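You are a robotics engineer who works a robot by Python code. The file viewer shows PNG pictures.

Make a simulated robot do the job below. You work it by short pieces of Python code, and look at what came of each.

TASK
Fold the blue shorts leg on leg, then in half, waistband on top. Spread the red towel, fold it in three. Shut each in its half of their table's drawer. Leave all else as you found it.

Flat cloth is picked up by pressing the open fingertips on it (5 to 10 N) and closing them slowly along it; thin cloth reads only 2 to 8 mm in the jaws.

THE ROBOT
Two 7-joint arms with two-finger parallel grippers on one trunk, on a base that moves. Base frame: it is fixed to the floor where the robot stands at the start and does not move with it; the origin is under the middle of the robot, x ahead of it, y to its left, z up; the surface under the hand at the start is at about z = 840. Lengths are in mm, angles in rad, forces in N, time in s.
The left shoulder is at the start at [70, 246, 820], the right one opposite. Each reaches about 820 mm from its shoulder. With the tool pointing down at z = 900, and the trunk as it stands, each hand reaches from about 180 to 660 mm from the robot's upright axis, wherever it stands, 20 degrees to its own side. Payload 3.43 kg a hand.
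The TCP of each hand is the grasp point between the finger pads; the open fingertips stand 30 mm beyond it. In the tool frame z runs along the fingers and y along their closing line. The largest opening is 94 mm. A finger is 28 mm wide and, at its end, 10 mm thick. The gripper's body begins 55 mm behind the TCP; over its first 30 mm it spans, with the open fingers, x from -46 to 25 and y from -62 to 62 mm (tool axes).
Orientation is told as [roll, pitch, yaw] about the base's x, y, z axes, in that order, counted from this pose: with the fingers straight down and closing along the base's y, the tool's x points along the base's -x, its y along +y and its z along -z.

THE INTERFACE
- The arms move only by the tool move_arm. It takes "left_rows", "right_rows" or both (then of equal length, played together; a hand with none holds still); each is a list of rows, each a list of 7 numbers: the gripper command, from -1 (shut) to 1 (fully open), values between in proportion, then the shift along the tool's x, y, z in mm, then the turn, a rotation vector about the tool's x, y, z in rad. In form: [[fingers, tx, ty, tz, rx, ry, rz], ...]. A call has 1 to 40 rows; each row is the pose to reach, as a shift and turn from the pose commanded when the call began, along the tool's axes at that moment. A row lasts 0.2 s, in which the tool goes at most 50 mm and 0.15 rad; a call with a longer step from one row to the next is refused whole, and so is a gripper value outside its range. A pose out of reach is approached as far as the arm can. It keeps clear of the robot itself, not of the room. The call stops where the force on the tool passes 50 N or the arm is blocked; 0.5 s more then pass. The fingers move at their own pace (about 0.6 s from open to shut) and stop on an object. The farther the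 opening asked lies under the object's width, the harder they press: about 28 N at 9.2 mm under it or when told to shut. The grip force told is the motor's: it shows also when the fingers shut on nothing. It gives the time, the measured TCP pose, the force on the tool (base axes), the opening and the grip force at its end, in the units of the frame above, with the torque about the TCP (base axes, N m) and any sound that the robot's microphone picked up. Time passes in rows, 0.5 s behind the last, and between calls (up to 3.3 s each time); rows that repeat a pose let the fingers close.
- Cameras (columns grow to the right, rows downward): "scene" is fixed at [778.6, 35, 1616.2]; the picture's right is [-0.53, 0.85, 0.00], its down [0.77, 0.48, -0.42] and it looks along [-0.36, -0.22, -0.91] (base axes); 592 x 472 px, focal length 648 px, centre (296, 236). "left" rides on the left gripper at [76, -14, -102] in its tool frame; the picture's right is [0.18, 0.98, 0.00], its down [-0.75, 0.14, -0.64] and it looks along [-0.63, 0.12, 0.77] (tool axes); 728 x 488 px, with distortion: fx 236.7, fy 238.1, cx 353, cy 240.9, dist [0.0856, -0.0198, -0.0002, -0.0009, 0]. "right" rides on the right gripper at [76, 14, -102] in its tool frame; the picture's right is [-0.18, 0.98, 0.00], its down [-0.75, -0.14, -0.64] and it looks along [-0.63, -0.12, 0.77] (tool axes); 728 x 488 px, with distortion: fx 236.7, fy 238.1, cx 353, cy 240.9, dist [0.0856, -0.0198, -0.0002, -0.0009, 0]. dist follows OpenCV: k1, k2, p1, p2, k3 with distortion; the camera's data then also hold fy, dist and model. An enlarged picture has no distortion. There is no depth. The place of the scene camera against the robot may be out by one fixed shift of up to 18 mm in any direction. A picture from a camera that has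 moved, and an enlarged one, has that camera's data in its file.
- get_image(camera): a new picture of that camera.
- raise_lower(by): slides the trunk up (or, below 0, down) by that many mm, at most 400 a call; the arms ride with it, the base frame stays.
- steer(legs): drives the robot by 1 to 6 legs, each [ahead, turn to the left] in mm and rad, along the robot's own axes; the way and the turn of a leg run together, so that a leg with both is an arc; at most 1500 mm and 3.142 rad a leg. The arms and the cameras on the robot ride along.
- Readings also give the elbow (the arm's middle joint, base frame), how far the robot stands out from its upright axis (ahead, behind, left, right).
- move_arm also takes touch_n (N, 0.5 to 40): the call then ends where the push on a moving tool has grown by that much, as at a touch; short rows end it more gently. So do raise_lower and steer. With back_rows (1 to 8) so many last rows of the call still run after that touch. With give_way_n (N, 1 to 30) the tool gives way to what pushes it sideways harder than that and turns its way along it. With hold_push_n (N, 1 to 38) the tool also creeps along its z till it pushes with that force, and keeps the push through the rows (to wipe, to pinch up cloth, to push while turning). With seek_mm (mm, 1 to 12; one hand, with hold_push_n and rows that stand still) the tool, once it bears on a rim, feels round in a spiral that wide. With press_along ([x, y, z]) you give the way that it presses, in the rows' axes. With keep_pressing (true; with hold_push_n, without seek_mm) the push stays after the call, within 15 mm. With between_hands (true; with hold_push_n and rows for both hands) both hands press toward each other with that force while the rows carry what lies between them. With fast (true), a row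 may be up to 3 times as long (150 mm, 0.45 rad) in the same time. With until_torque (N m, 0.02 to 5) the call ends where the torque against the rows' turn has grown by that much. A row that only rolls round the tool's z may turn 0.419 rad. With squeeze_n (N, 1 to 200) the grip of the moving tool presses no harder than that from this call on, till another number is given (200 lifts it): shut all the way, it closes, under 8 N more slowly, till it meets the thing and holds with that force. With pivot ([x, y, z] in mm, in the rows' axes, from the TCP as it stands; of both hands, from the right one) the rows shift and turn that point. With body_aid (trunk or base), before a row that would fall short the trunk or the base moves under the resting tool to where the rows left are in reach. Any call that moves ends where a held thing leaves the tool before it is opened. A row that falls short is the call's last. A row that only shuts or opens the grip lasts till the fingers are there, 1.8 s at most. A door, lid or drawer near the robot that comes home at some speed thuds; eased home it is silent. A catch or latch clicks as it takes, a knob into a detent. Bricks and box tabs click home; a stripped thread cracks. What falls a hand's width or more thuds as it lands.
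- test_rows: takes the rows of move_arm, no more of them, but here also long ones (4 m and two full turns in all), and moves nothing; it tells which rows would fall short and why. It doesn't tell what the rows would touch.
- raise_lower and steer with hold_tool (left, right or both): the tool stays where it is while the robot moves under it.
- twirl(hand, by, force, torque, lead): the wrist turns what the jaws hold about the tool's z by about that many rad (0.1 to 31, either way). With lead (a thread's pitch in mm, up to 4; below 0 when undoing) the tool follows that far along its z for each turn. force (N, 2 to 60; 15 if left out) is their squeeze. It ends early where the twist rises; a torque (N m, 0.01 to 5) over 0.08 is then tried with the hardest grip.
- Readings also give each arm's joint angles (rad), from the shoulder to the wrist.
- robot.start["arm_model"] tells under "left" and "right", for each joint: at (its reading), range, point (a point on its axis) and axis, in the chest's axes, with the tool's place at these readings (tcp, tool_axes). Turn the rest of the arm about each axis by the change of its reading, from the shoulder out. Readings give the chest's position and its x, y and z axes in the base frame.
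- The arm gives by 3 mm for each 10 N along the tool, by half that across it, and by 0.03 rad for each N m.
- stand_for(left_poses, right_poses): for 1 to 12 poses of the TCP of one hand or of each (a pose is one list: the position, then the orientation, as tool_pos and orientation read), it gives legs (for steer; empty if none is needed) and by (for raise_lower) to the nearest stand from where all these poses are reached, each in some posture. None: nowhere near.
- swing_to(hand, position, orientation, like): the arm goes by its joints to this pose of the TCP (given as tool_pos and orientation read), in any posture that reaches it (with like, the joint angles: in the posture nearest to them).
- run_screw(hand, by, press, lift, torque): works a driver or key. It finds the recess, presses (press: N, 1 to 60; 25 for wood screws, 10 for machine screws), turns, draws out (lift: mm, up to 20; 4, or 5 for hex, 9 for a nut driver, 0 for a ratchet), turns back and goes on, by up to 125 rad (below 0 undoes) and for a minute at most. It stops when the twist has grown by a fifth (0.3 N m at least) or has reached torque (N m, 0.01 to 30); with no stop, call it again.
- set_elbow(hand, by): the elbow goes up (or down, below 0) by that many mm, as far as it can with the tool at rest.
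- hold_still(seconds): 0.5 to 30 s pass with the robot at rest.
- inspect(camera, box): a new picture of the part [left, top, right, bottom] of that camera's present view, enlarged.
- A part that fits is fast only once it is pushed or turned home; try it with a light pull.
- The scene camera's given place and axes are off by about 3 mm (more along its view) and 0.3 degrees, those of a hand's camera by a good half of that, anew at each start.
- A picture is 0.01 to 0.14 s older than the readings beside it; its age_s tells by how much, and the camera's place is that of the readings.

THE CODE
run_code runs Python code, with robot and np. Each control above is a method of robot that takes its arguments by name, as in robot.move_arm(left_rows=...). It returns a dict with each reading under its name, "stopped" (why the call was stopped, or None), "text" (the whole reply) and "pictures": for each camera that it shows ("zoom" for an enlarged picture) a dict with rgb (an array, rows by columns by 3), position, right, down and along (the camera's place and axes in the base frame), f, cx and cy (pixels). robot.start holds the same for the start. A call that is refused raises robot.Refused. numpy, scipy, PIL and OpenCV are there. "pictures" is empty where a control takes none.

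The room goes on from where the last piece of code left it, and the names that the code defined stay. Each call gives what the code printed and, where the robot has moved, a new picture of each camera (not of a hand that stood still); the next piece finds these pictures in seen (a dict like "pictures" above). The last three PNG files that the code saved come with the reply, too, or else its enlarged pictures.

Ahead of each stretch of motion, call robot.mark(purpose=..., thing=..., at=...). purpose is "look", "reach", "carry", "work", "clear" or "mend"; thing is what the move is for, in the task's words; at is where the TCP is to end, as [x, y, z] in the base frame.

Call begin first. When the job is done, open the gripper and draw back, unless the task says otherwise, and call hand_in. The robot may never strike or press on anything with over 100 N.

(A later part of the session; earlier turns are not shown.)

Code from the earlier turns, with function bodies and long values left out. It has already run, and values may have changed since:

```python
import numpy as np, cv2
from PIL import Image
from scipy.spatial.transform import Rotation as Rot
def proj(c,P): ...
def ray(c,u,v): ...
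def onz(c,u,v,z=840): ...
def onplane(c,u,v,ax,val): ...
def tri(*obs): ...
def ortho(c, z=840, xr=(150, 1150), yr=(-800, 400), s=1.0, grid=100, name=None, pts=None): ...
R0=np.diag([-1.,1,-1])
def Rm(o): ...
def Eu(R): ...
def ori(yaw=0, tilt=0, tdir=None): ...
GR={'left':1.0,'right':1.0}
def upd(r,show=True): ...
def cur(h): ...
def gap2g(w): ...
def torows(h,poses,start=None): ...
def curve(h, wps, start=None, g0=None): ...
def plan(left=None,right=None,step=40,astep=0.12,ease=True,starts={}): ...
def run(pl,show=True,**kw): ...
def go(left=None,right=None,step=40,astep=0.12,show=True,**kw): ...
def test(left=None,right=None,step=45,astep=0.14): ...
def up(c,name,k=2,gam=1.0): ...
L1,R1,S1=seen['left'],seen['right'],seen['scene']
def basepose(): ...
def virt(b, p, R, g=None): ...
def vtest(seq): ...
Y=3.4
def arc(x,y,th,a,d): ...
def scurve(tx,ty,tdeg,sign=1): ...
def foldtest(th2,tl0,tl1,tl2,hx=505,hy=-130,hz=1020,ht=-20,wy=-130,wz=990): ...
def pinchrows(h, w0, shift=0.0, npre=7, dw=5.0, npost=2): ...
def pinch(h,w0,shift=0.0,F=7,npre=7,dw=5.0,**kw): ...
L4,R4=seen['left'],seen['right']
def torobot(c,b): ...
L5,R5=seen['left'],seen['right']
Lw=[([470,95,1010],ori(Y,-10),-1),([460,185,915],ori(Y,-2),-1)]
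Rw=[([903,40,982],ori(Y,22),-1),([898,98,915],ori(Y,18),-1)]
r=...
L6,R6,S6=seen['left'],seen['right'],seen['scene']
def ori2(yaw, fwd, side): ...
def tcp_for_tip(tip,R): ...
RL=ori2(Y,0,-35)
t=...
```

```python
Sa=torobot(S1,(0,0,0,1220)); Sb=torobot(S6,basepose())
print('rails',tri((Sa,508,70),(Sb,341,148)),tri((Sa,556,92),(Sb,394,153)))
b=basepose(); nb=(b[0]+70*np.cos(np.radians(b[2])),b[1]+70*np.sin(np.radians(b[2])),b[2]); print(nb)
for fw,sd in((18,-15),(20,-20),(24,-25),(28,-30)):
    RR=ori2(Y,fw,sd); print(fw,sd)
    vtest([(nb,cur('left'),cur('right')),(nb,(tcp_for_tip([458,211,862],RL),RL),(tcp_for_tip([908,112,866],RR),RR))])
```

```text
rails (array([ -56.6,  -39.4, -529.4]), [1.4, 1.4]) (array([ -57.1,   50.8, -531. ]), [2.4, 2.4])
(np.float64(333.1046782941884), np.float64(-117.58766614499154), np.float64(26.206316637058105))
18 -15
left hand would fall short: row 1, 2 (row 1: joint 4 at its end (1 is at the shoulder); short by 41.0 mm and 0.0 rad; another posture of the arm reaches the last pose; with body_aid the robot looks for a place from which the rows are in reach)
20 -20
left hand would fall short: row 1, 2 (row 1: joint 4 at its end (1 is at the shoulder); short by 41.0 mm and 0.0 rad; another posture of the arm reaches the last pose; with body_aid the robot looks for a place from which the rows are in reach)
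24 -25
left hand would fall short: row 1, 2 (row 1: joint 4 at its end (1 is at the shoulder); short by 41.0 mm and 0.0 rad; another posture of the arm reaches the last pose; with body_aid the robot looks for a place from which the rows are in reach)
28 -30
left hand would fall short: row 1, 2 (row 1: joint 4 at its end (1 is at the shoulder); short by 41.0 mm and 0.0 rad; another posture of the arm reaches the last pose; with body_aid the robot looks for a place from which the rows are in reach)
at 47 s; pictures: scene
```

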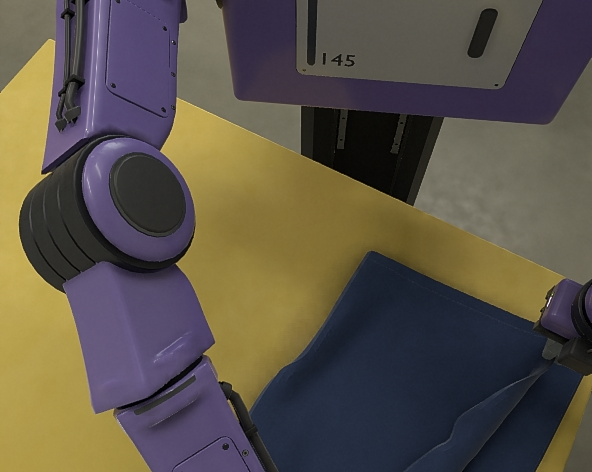

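```python
for fw,sd in((30,-15),(28,-12),(25,-8),(22,-4),(20,0)):
    RR=ori2(Y,fw,sd); print(fw,sd)
    Lw=[(tcp_for_tip([458,211,862],RL),RL,-1)];Rw=[(tcp_for_tip([912,112,868],RR),RR,-1)]
    t=test(left=Lw,right=Rw,step=15,astep=0.1)
    if 'every row' in t['text']: break
if 'every row' in t['text']:
    robot.mark(purpose='work',thing="blue shorts",at=[float(x) for x in Lw[0][0]])
    r=go(left=Lw,right=Rw,step=15,astep=0.1)
```

```text
30 -15
8 rows: right hand would fall short: row 8 (row 8: joint 2 at its end (1 is at the shoulder); short by 4.0 mm and 0.017 rad; the last pose is in reach with the trunk moved by -50.0 mm; with body_aid the robot looks for a place from which the rows are in reach)
28 -12
8 rows: every row is in reach
t=49.8 stopped=None
 left: p=[457.3, 228.1, 886.6] o=[-0.611, 0.002, 0.058] F=[2.8, -2.7, 0.3] gap=2.7 gf=27.5 elb=[155.0, 385.0, 1193.0]
 right: p=[897.6, 116.2, 894.2] o=[-0.236, -0.476, 0.169] F=[-0.1, -0.1, -0.4] gap=8.6 gf=18.5 elb=[613.0, -115.0, 1146.0]
 base=[268.9, -148.9, 0.461] chest=[270.3, -148.4, 1217.7]
 left joints allow a turn about the tool's z of: [3.316, -2.618] | right joints allow a turn about the tool's z of: [0.349, -4.363] | stops so far: 1
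at 50 s; pictures: scene, right, left
```

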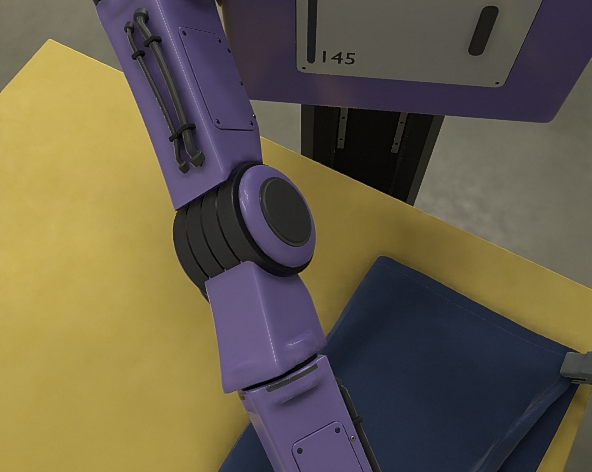

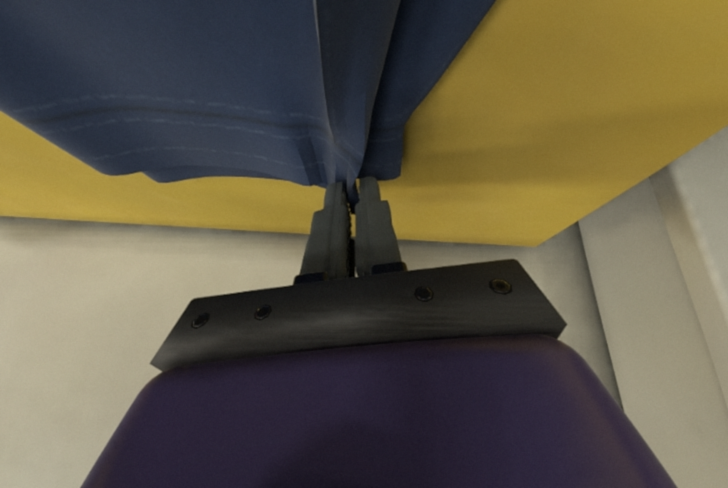

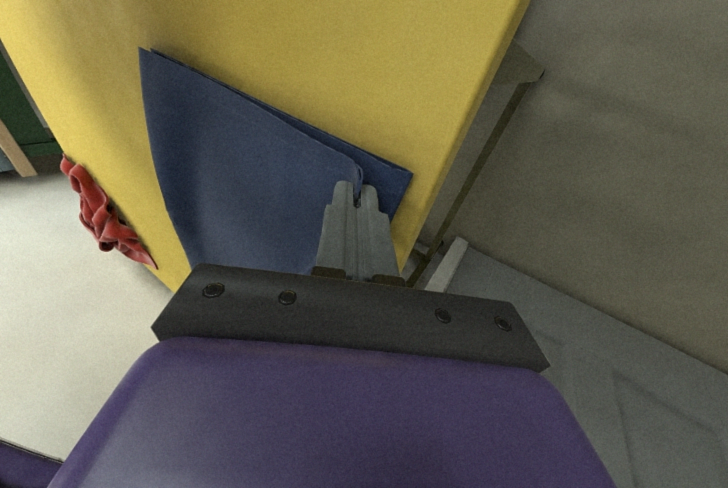

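```python
pl,Rl=cur('left');pr,Rr=cur('right')
g=gap2g(44)
robot.mark(purpose='clear',thing="blue shorts",at=[470,265,980])
p={'left':[(pl+[0,2,3],Rl,gap2g(22)),(pl+[0,5,7],Rl,g),(pl+[0,9,12],Rl,g)],'right':[(pr+[0,0,1],Rr,gap2g(24)),(pr+[0,1,3],Rr,g),(pr+[-2,3,7],Rr,g)]}
q=plan(left=[(pl+[2,30,45],ori2(Y,0,-28),g),([480,260,1000],ori2(Y,5,-10),g)],right=[(pr+[-20,10,40],ori2(Y,28,-8),g),([850,100,1010],ori2(Y,22,0),g)],step=30,starts={'left':p['left'][-1][:2],'right':p['right'][-1][:2]})
q={h:[(a,b,g) for a,b,c in q[h]] for h in q}
pl_={h:p[h]+q[h] for h in p}
t=robot.test_rows(**{h+'_rows':torows(h,pl_[h]) for h in pl_});print(t['text'])
if 'every row' in t['text']: r=run(pl_)
```

```text
every row is in reach
t=52.4 stopped=None
 left: p=[479.3, 260.2, 1000.4] o=[-0.176, -0.087, 0.077] F=[0.6, -2.2, 0.3] gap=43.5 gf=0.1 elb=[138.0, 381.0, 1215.0]
 right: p=[850.7, 100.0, 1010.0] o=[-0.003, -0.38, 0.066] F=[1.4, -0.3, -1.6] gap=43.5 gf=0.0 elb=[674.0, -195.0, 1317.0]
 base=[268.9, -148.9, 0.461] chest=[270.3, -148.4, 1217.5]
 left joints allow a turn about the tool's z of: [3.84, -2.094] | right joints allow a turn about the tool's z of: [1.571, -4.887] | stops so far: 1
at 52 s; pictures: scene, right, left
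```

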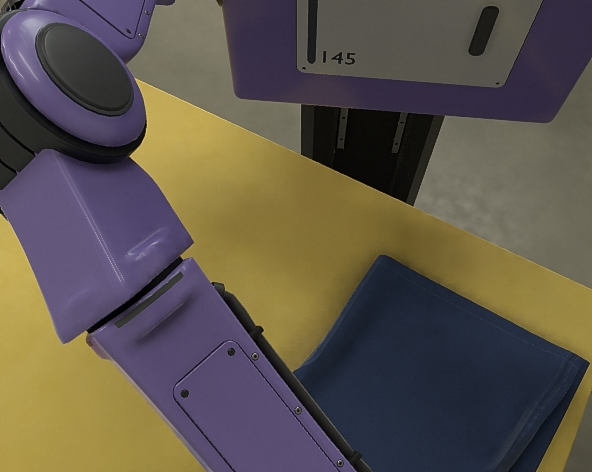

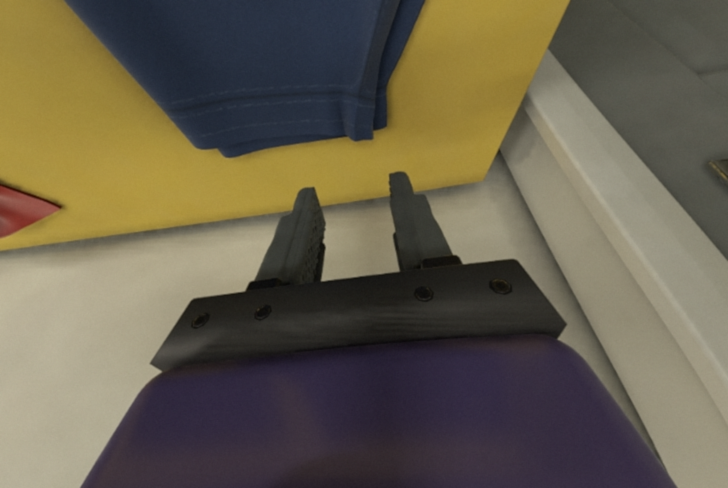

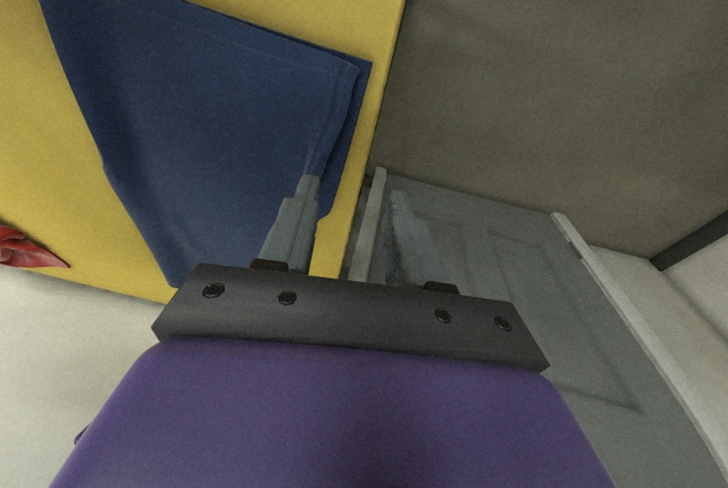

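```python
L7,R7,S7=seen['left'],seen['right'],seen['scene']
z=robot.inspect(camera='left',box=[200,30,440,230]); up(z['pictures']['zoom'],'a.png',1.5,0.6)
z=robot.inspect(camera='right',box=[180,0,440,174]); up(z['pictures']['zoom'],'b.png',1.4,0.6)
z=robot.inspect(camera='scene',box=[412,330,592,472]); up(z['pictures']['zoom'],'c.png',1.6,0.6)
```

```text
at 52 s; pictures: a.png, b.png, c.png
```

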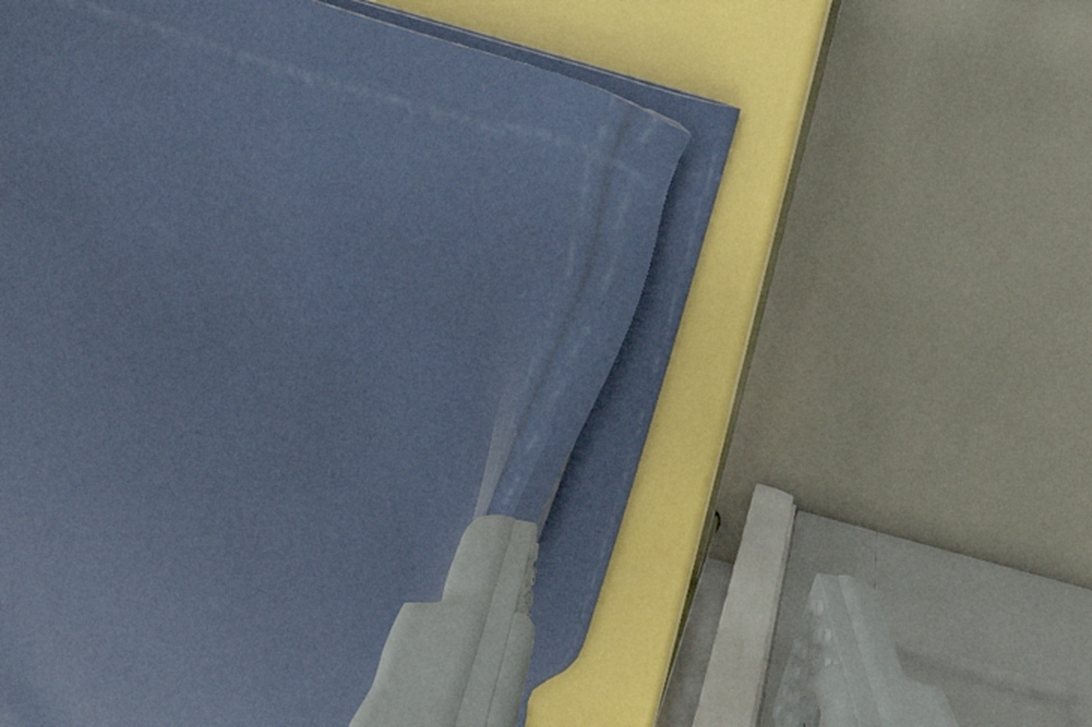

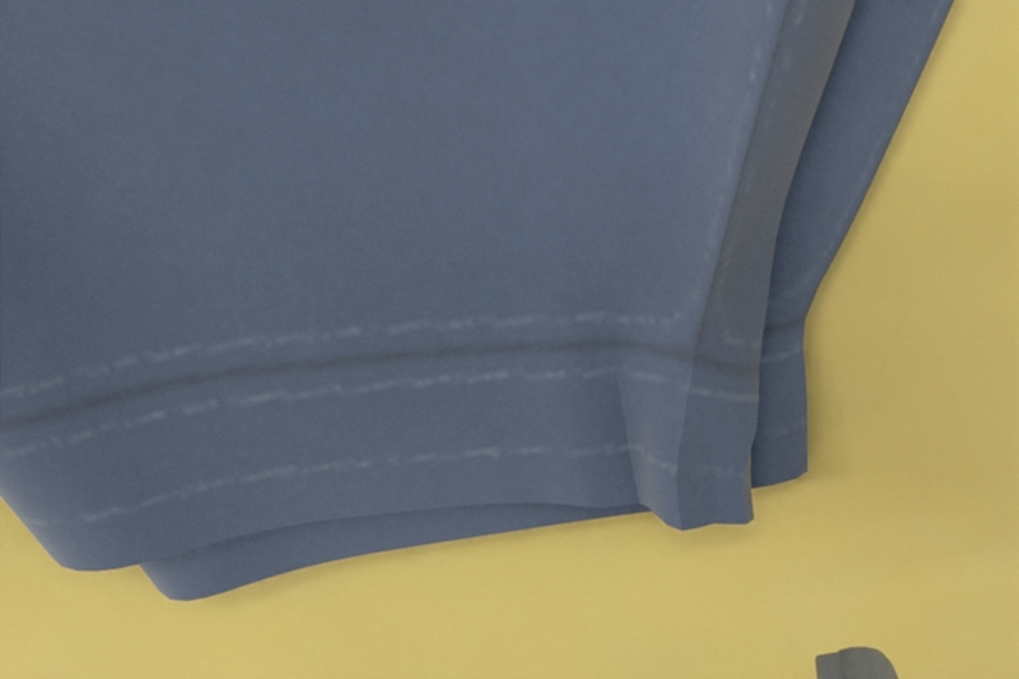

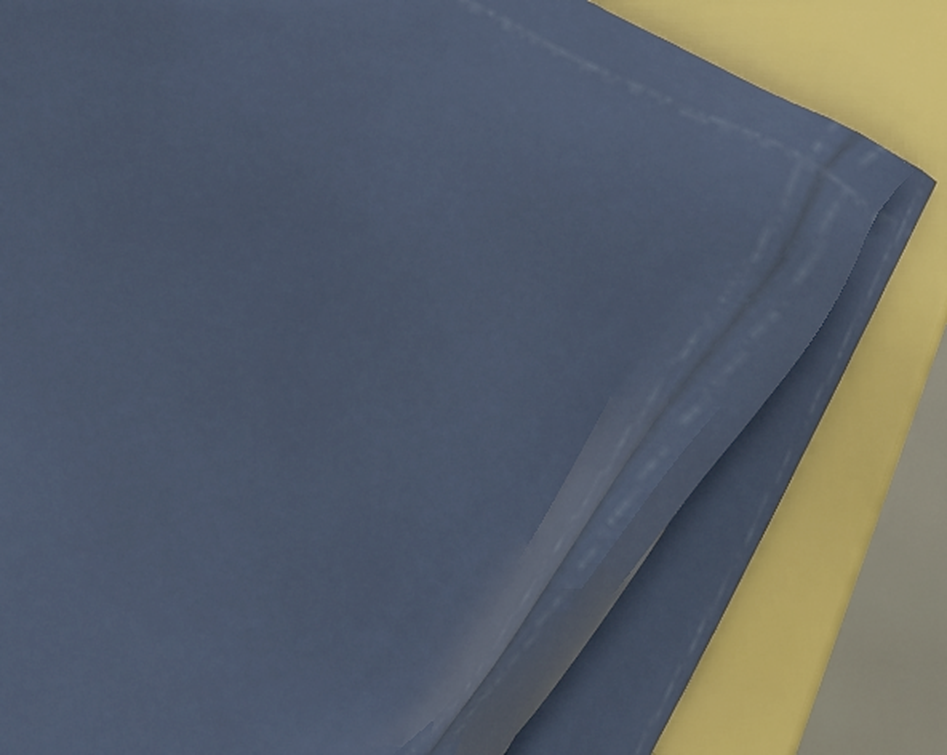

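```python
def gam(c,g=0.6):
    d=dict(c); d['rgb']=(255*(c['rgb']/255.)**g).astype(np.uint8); return d
z=robot.inspect(camera='left',box=[30,0,430,300]); ZL=z['pictures']['zoom']
z=robot.inspect(camera='right',box=[40,0,440,200]); ZR=z['pictures']['zoom']
a=ortho(gam(ZL),z=850,xr=(400,960),yr=(-130,280),s=1.4,grid=50)
b=ortho(gam(ZR),z=850,xr=(400,960),yr=(-130,280),s=1.4,grid=50)
c=ortho(gam(S7),z=856,xr=(400,960),yr=(-130,280),s=1.4,grid=50)
Image.fromarray(np.hstack([a,b,c])).save('a.png')
print('top W corner',tri((R7,372,139),(R6,350,200)) if False else onz(R7,372,139,860).round(),onz(R7,351,139,870).round())
```

```text
top W corner [919. 124. 860.] [908. 102. 870.]
at 52 s; pictures: a.png
```

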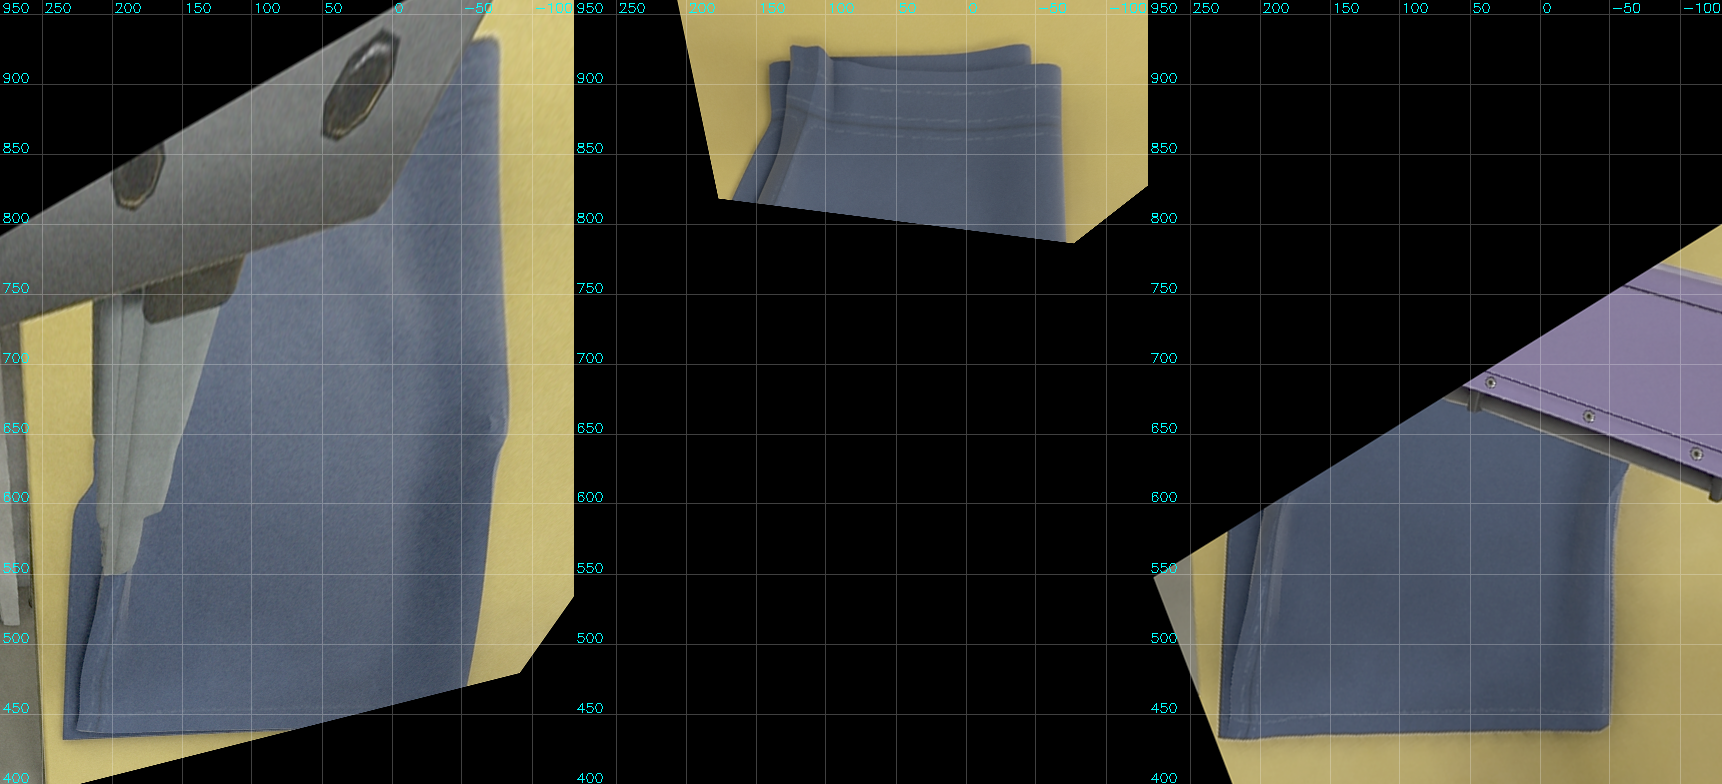

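```python
def ori3(yaw,fwd,side):
    # hand turned by yaw (on top of the table's heading), then leaned: fingers toward the table's +x by fwd, toward its +y by side
    return Rot.from_euler('z',Y,degrees=True).as_matrix()@Rot.from_euler('y',-fwd,degrees=True).as_matrix()@Rot.from_euler('x',side,degrees=True).as_matrix()@Rot.from_euler('z',yaw,degrees=True).as_matrix()@R0
b=basepose(); e=arc(b[0],b[1],np.radians(b[2]),60,np.radians(-17)); nb=(e[0],e[1],np.degrees(e[2])); print(nb)
def f2test(nb,cz,ls=-14,rs=14,f0=-4,back=220):
    b=(*nb,cz); a=np.radians(nb[2]); c=(nb[0]-back*np.cos(a),nb[1]-back*np.sin(a),nb[2],cz)
    def LR(x,z,f,dy=0): 
        Rl,Rr=ori3(-90,f,ls),ori3(90,f,rs); return (tcp_for_tip([x,105+dy,z],Rl),Rl),(tcp_for_tip([x+3,-26+dy,z],Rr),Rr)
    seq=[(None,cur('left'),cur('right')),(b,([800,170,980],ori3(-50,10,-10)),([860,-90,980],ori3(50,10,10))),(b,*LR(900,890,f0)),(b,*LR(901,842,f0)),(b,*LR(880,842,f0)),(b,*LR(850,900,0)),(b,*LR(785,965,8,10)),(c,*LR(570,965,8,-20)),(c,*LR(520,930,20,-20)),(c,*LR(482,870,32,-20))]
    vtest(seq)
for cz in (1218,1160):
    print(cz); f2test(nb,cz)
```

```text
(np.float64(327.2482478573186), np.float64(-130.21857776226196), np.float64(9.206316637058102))
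1218
every row is in reach
1160
every row is in reach
at 52 s; pictures: scene
```

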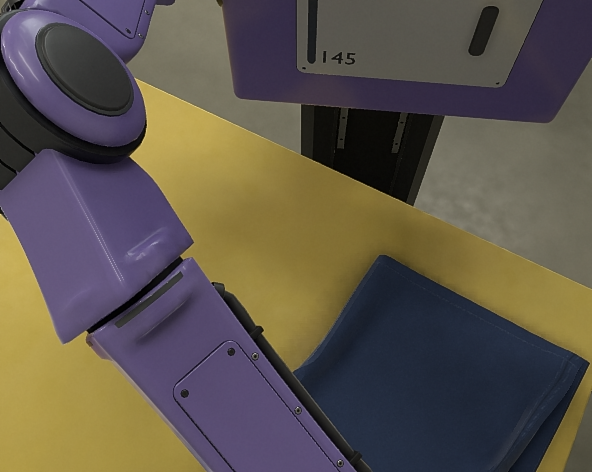

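```python
robot.mark(purpose='reach',thing="blue shorts' waistband",at=[895,115,935])
r=upd(robot.steer(legs=[[58,float(np.radians(-17))]]))
g56=gap2g(56)
Rl,Rr=ori3(-90,-4,-14),ori3(90,-4,14)
Lw=[([790,185,985],ori3(-50,4,-12),g56),(tcp_for_tip([897,107,900],Rl),Rl,g56)]
Rw=[([905,-65,985],ori3(50,8,10),g56),(tcp_for_tip([900,-28,900],Rr),Rr,g56)]
t=test(left=Lw,right=Rw,step=40)
if not r['stopped'] and 'every row' in t['text']: r=go(left=Lw,right=Rw,step=40,astep=0.13)
```

```text
t=54.2 stopped=None
 left: p=[645.2, 200.5, 1000.9] o=[-0.176, -0.085, -0.216] F=[0.1, -1.3, 0.6] gap=43.5 gf=0.1 elb=[352.0, 415.0, 1215.0]
 right: p=[955.0, -59.9, 1009.7] o=[-0.004, -0.381, -0.225] F=[1.1, -0.4, -0.6] gap=43.5 gf=0.0 elb=[700.0, -291.0, 1317.0]
 base=[325.1, -130.9, 0.166] chest=[327.6, -130.8, 1217.5]
 stops so far: 1
15 rows: every row is in reach
t=58.2 stopped=None
 left: p=[897.6, 114.8, 929.5] o=[-0.068, -0.246, -1.494] F=[-0.2, -3.7, 1.6] gap=56.4 gf=0.0 elb=[596.0, 278.0, 1164.0]
 right: p=[900.9, -34.7, 929.1] o=[0.072, -0.246, 1.613] F=[-3.1, -0.2, -1.8] gap=55.5 gf=0.0 elb=[726.0, -341.0, 1206.0]
 base=[325.0, -130.9, 0.166] chest=[326.3, -130.2, 1217.7]
 left joints allow a turn about the tool's z of: [2.443, -4.363] | right joints allow a turn about the tool's z of: [4.014, -2.793] | stops so far: 1
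at 58 s; pictures: scene, right, left
```

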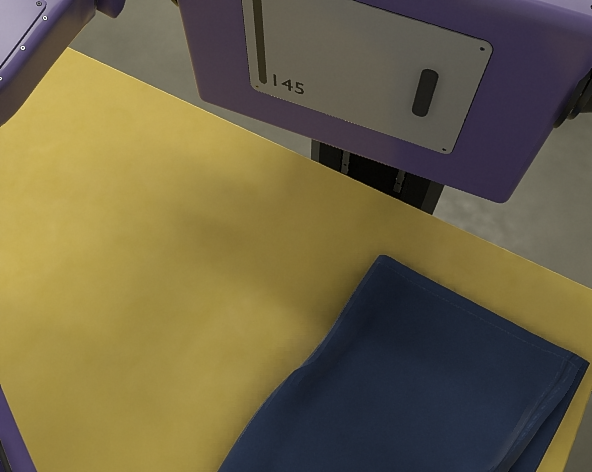

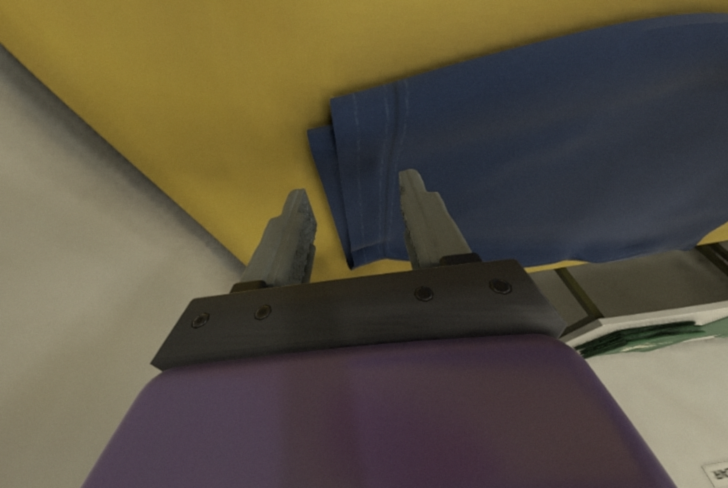

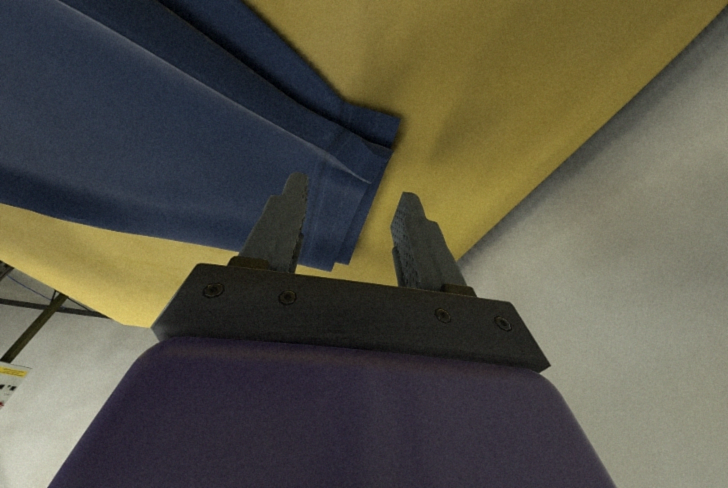

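```python
L8,R8=seen['left'],seen['right']
print('lower left corner',tri((L8,400,118),(R7,387,126)))
print('top left corner',tri((L8,391,149),(R7,372,139)), 'ridge',tri((L8,372,183),(R7,351,139),(R8,352,268)))
print('outer fold',tri((R8,330,99),(L8,332,271),(R7,200,148)),'inner fold',tri((R8,307,130),(L8,349,264),(R7,225,156)))
z=robot.inspect(camera='left',box=[0,330,110,440]); up(z['pictures']['zoom'],'a.png',1)
z=robot.inspect(camera='right',box=[540,230,728,488]); up(z['pictures']['zoom'],'b.png',1.6)
z=robot.inspect(camera='left',box=[240,70,460,290]); up(z['pictures']['zoom'],'c.png',1.6,0.65)
```

```text
lower left corner (array([913.4, 140.7, 851.6]), [0.3, 0.3])
top left corner (array([914.6, 124.5, 863.7]), [1.6, 1.6]) ridge (array([909.9, 102.1, 871.7]), [1.6, 2.8, 4.1])
outer fold (array([905.6, -63.9, 856. ]), [4.0, 3.0, 5.6]) inner fold (array([923.9, -47. , 850.8]), [2.5, 2.3, 3.7])
at 58 s; pictures: a.png, b.png, c.png
```

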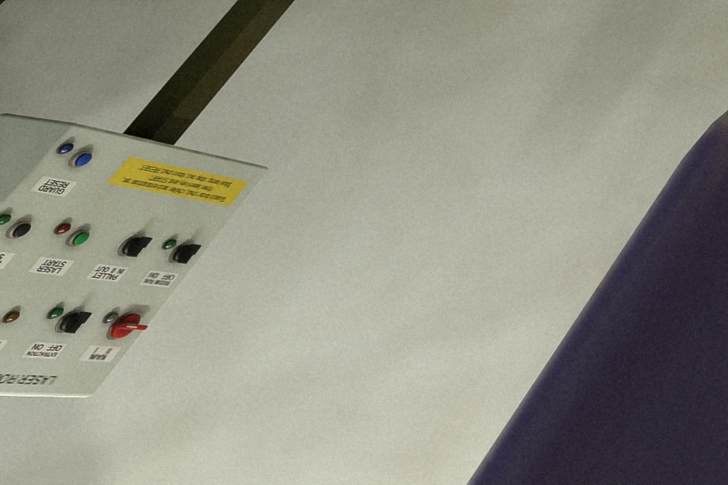

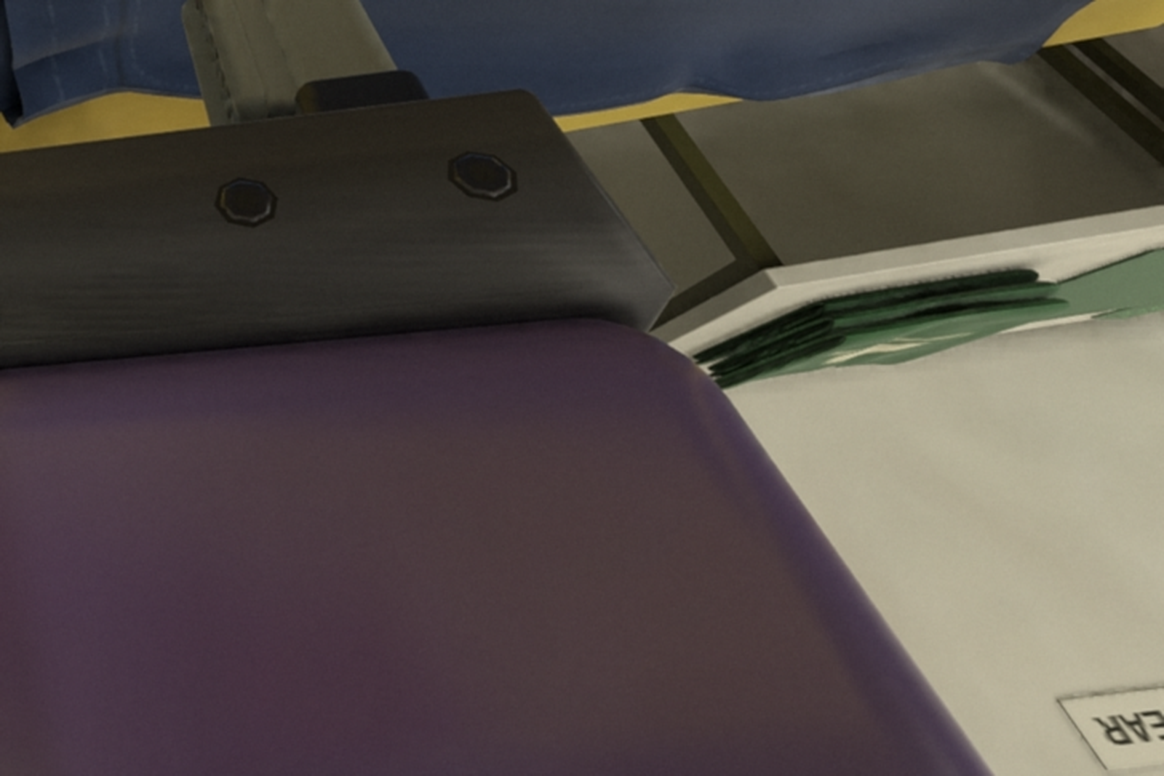

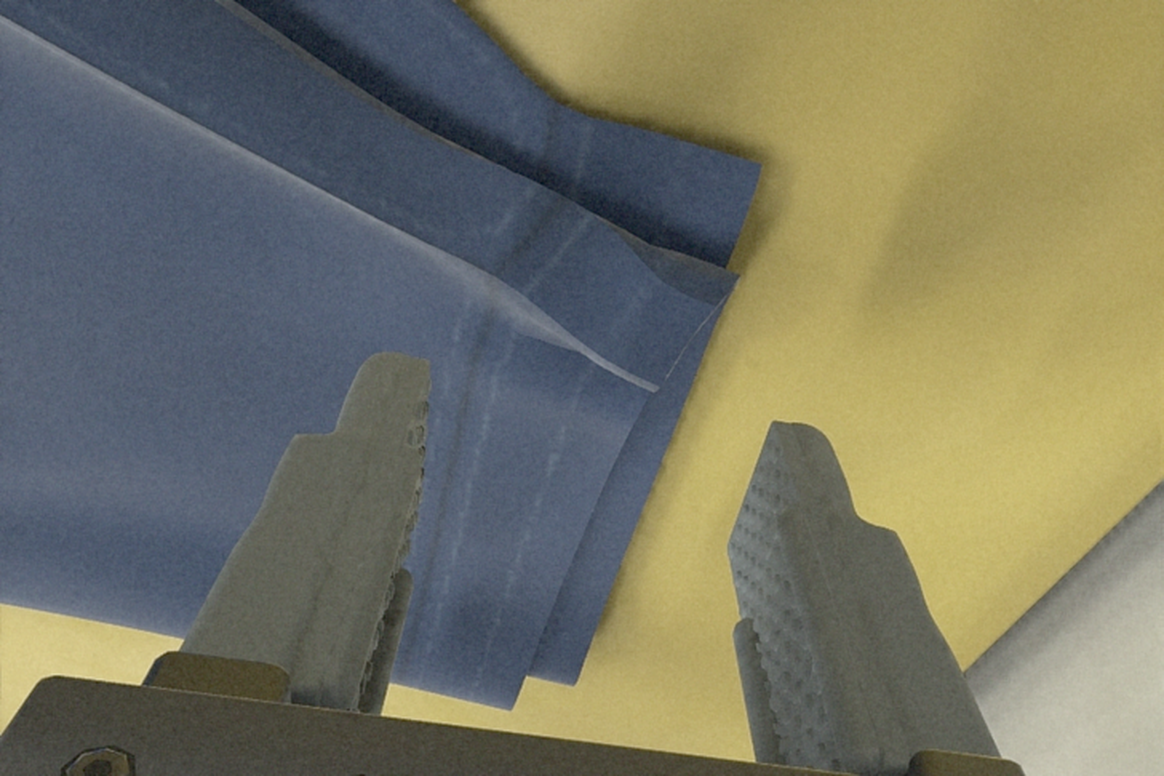

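```python
Rl,Rr=ori3(-90,-5,-14),ori3(90,-5,14)
Lw=[(tcp_for_tip([893,84,860],Rl),Rl,g56)];Rw=[(tcp_for_tip([899,-22,860],Rr),Rr,g56)]
t=test(left=Lw+[(tcp_for_tip([893,84,843],Rl),Rl,g56)],right=Rw+[(tcp_for_tip([899,-22,843],Rr),Rr,g56)],step=25)
print(Rl.T@[0,0,-1],Rr.T@[0,0,-1],Rl[:,1],Rr[:,1])
if 'every row' in t['text']:
    robot.mark(purpose='reach',thing="blue shorts' waistband",at=[float(x) for x in Lw[0][0]])
    r=go(left=Lw,right=Rw,step=22)
```

```text
4 rows: every row is in reach
[0.24100131 0.08715574 0.96660346] [ 0.24100131 -0.08715574  0.96660346] [ 0.99444122  0.05908069 -0.08715574] [-0.99444122 -0.05908069  0.08715574]
t=59.4 stopped=None
 left: p=[895.6, 91.7, 889.4] o=[-0.092, -0.248, -1.489] F=[-0.2, -3.9, 1.7] gap=56.4 gf=0.0 elb=[604.0, 258.0, 1148.0]
 right: p=[902.7, -28.9, 889.4] o=[0.087, -0.239, 1.609] F=[-2.3, -0.8, -0.9] gap=55.5 gf=0.0 elb=[722.0, -322.0, 1179.0]
 base=[325.0, -130.9, 0.166] chest=[326.7, -130.3, 1217.9]
 left joints allow a turn about the tool's z of: [2.443, -4.363] | right joints allow a turn about the tool's z of: [3.84, -2.793] | stops so far: 1
at 59 s; pictures: scene, right, left
```

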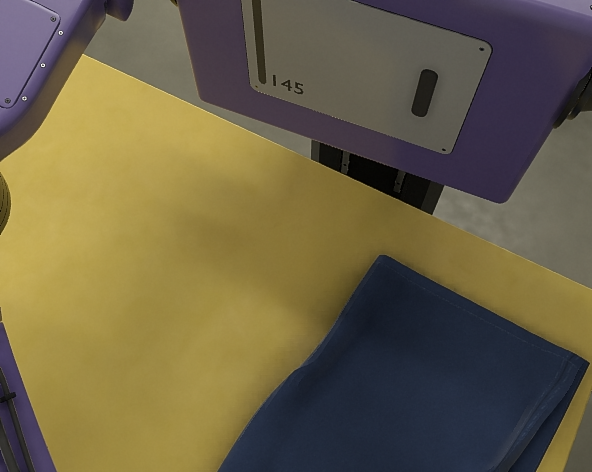

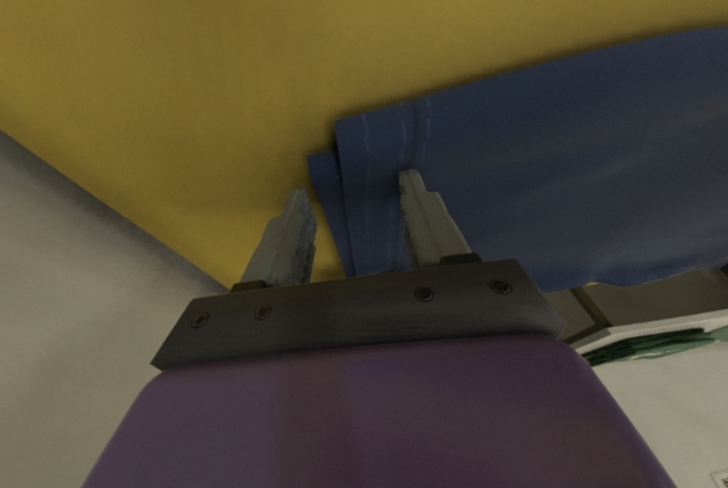

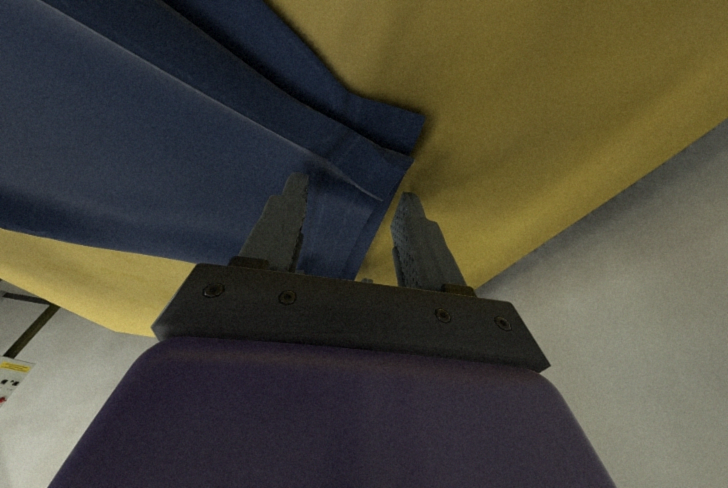

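```python
def pinchplan(h,w0,shift,npre=8,dw=5.0,npost=3,n=None):
    p,R=cur(h); n=n or int(np.floor(w0/dw)); sh=R.T@np.array(shift,float)
    rows=[[gap2g(w0),0,0,0,0,0,0] for i in range(npre)]
    for i in range(1,n+1):
        f=i/n; rows.append([gap2g(w0*(1-f))]+[float(x) for x in sh*min(1,f*1.25)]+[0,0,0])
    rows+=[[-1]+[float(x) for x in sh]+[0,0,0] for i in range(npost)]
    return rows
robot.mark(purpose='reach',thing="blue shorts' waistband",at=[876,91,877])
sh=[-19,-1,0]
try:
    r=upd(robot.move_arm(left_rows=pinchplan('left',56,sh),right_rows=pinchplan('right',56,sh),hold_push_n=8,press_along=[0.242,0,0.970]))
    GR['left']=GR['right']=-1.0
except robot.Refused as e: print('refused',e)
z=robot.inspect(camera='left',box=[280,110,440,220]); up(z['pictures']['zoom'],'a.png',1,0.6)
z=robot.inspect(camera='right',box=[270,100,440,220]); up(z['pictures']['zoom'],'b.png',1,0.6)
```

```text
t=68.7 stopped=None
 left: p=[874.3, 89.4, 877.6] o=[-0.087, -0.246, -1.491] F=[0.6, -5.6, 7.8] gap=6.7 gf=3.0 elb=[594.0, 274.0, 1146.0]
 right: p=[882.1, -29.9, 877.1] o=[0.086, -0.243, 1.613] F=[-0.9, 2.3, 7.8] gap=7.0 gf=23.8 elb=[723.0, -332.0, 1180.0]
 base=[325.0, -130.9, 0.166] chest=[325.0, -130.6, 1217.9]
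 left joints allow a turn about the tool's z of: [2.443, -4.538] | right joints allow a turn about the tool's z of: [4.014, -2.793] | stops so far: 1
at 69 s; pictures: scene, right, left, a.png, b.png
```

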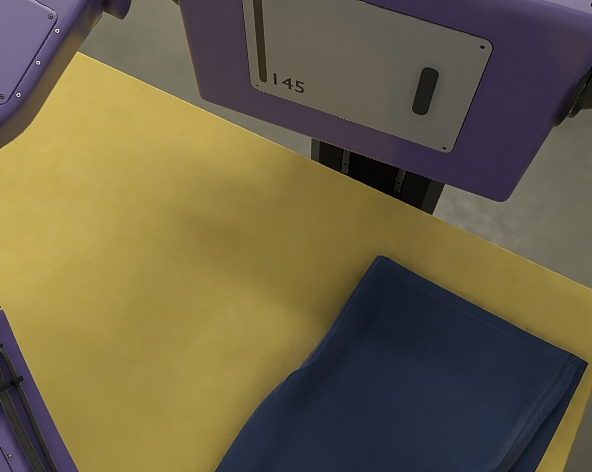

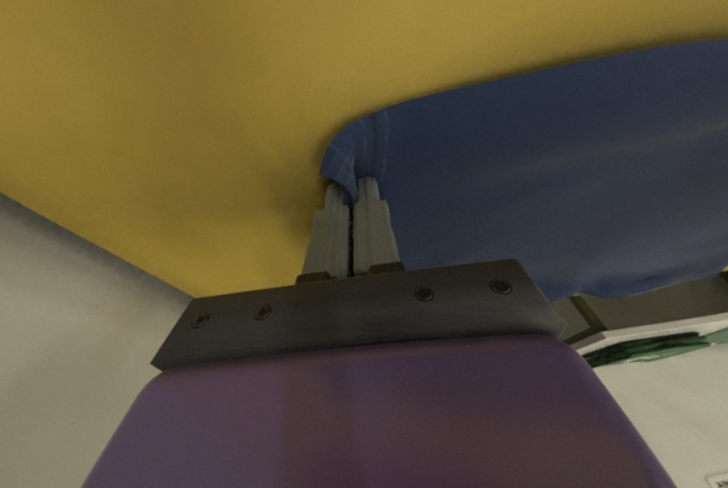

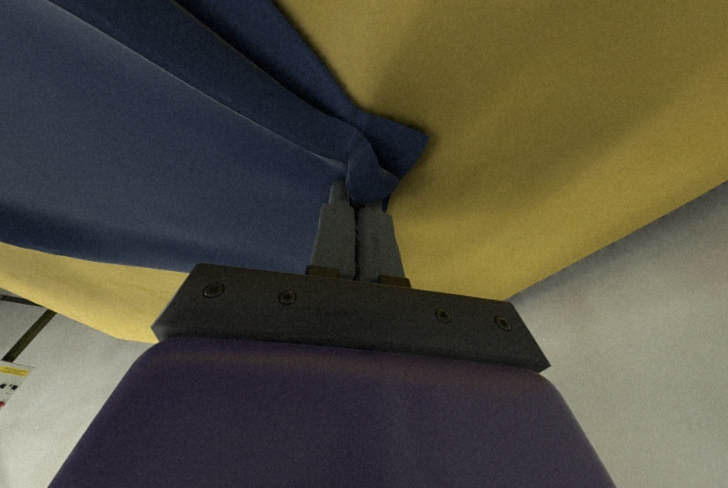

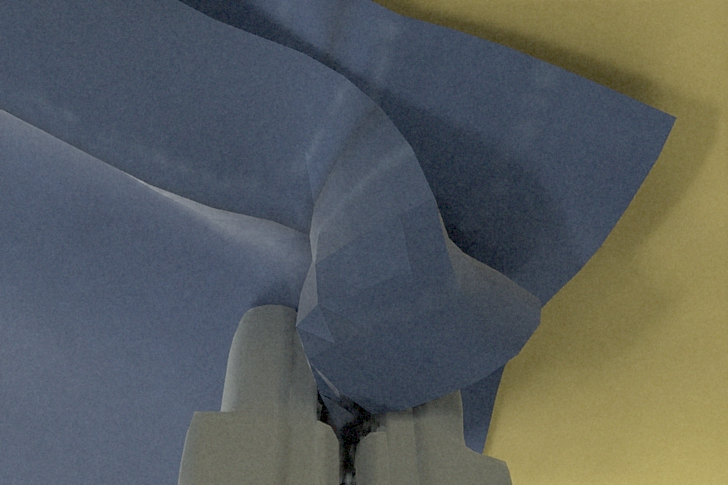

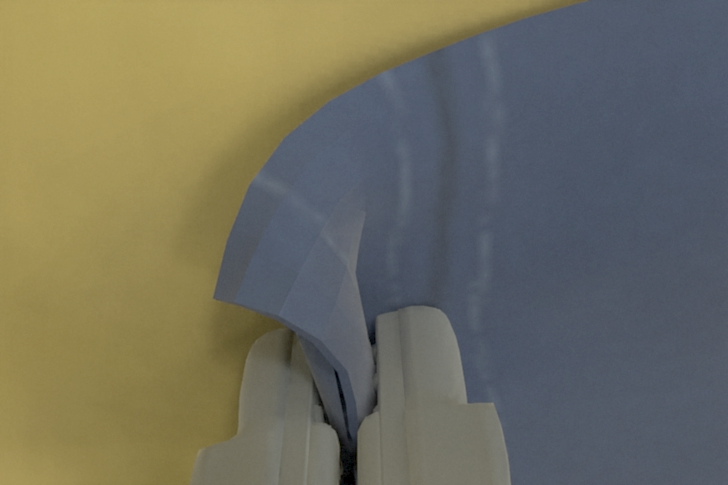

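```python
pl,Rl=cur('left');pr,Rr=cur('right')
robot.mark(purpose='work',thing="blue shorts",at=[862,92,918])
pp={'left':[(pl,Rl,-1),(pl+[0,0,3],Rl,-1),(pl+[-2,0,12],Rl,-1),(pl+[-7,1,27],Rl,-1),(pl+[-12,2,40],Rl,-1)],'right':[(pr,Rr,-1),(pr+[0,0,3],Rr,-1),(pr+[-2,0,12],Rr,-1),(pr+[-7,0,27],Rr,-1),(pr+[-12,0,40],Rr,-1)]}
r=run(pp)
z=robot.inspect(camera='left',box=[230,70,470,230]); up(z['pictures']['zoom'],'a.png',1.3,0.6)
z=robot.inspect(camera='right',box=[230,70,470,230]); up(z['pictures']['zoom'],'b.png',1.3,0.6)
```

```text
t=70.2 stopped=None
 left: p=[862.3, 91.8, 914.1] o=[-0.087, -0.246, -1.491] F=[-0.1, -6.4, 1.5] gap=4.0 gf=28.3 elb=[586.0, 294.0, 1167.0]
 right: p=[869.4, -29.5, 912.1] o=[0.086, -0.241, 1.609] F=[-3.1, 2.3, -2.4] gap=6.5 gf=21.5 elb=[726.0, -347.0, 1208.0]
 base=[325.0, -130.9, 0.166] chest=[326.2, -130.3, 1217.8]
 left joints allow a turn about the tool's z of: [2.618, -4.538] | right joints allow a turn about the tool's z of: [4.014, -2.967] | stops so far: 1
at 70 s; pictures: scene, right, left, a.png, b.png
```

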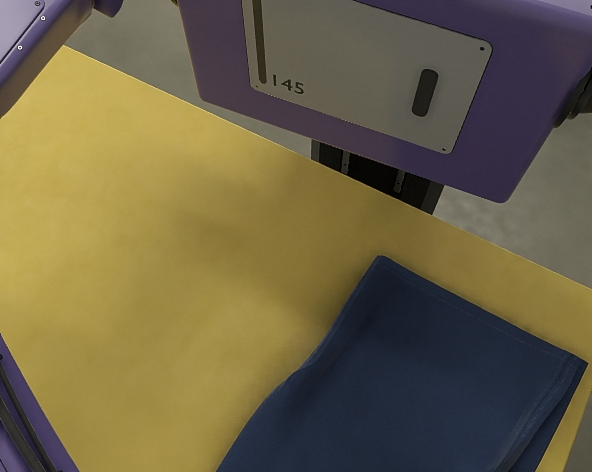

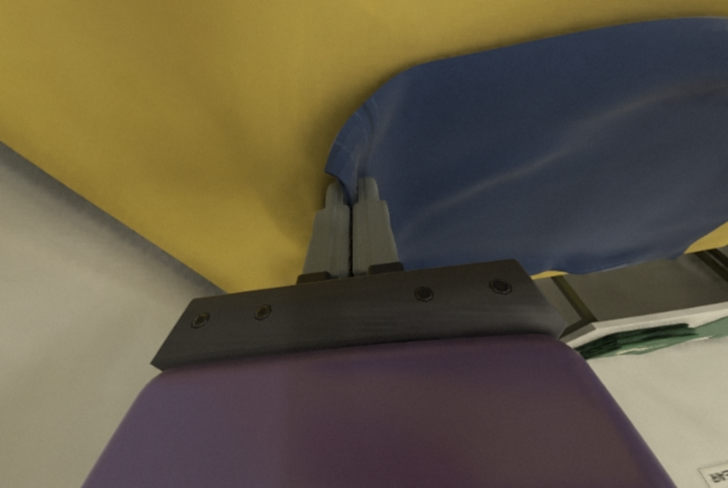

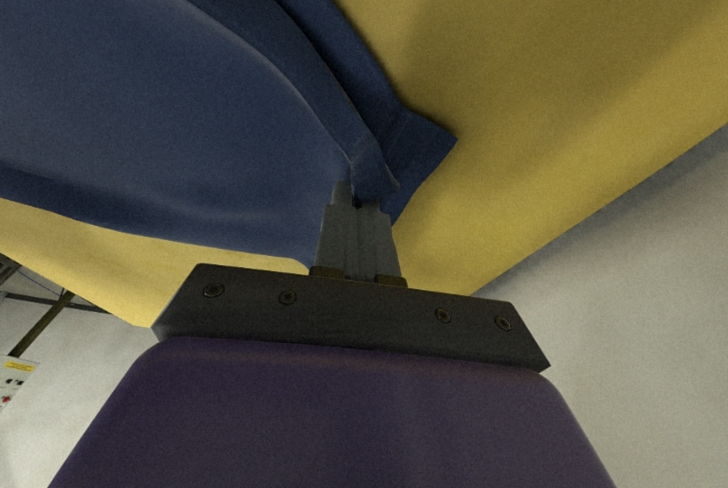

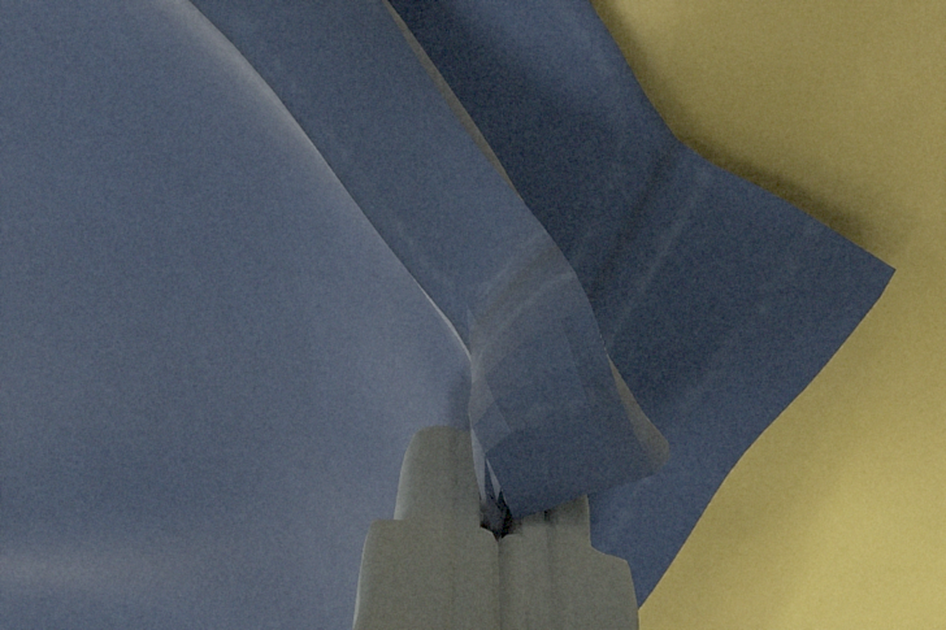

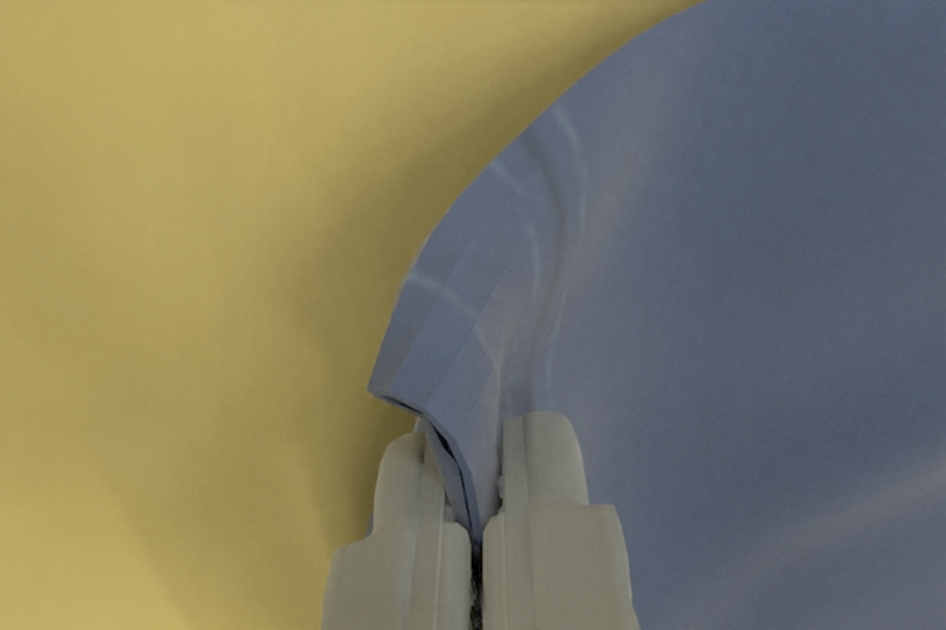

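```python
L9=seen['left']
print('lower corner now',onz(L9,457,139,851).round(),proj(L9,[913.4,140.7,851.6]).round())
pl,Rl=cur('left'); Rn=ori3(-90,-11,-10); g62=gap2g(62)
Lw=[(pl+[8,0,-14],Rl,-1),(pl+[22,2,-14],Rl,gap2g(44)),(tcp_for_tip([893,108,886],Rn),Rn,g62)]
t=test(left=Lw+[(tcp_for_tip([893,116,846],Rn),Rn,g62)],step=12)
if 'every row' in t['text']:
    robot.mark(purpose='mend',thing="blue shorts' waistband",at=[float(x) for x in Lw[-1][0]])
    r=go(left=Lw,step=9,astep=0.06)
    z=robot.inspect(camera='left',box=[230,70,470,260]); up(z['pictures']['zoom'],'a.png',1.5,0.6)
```

```text
lower corner now [912. 123. 851.] [481. 109.]
10 rows: every row is in reach
t=72.6 stopped=None
 left: p=[899.3, 113.7, 914.5] o=[-0.201, -0.169, -1.478] F=[0.3, -4.9, 0.8] gap=61.6 gf=0.1 elb=[618.0, 238.0, 1167.0]
 right: p=[869.8, -30.0, 911.4] o=[0.087, -0.239, 1.611] F=[-2.6, -0.5, -2.1] gap=6.5 gf=21.5 elb=[726.0, -346.0, 1208.0]
 base=[325.0, -130.9, 0.166] chest=[326.6, -130.2, 1217.9]
 left joints allow a turn about the tool's z of: [2.443, -4.014] | stops so far: 1
at 73 s; pictures: scene, left, a.png
```

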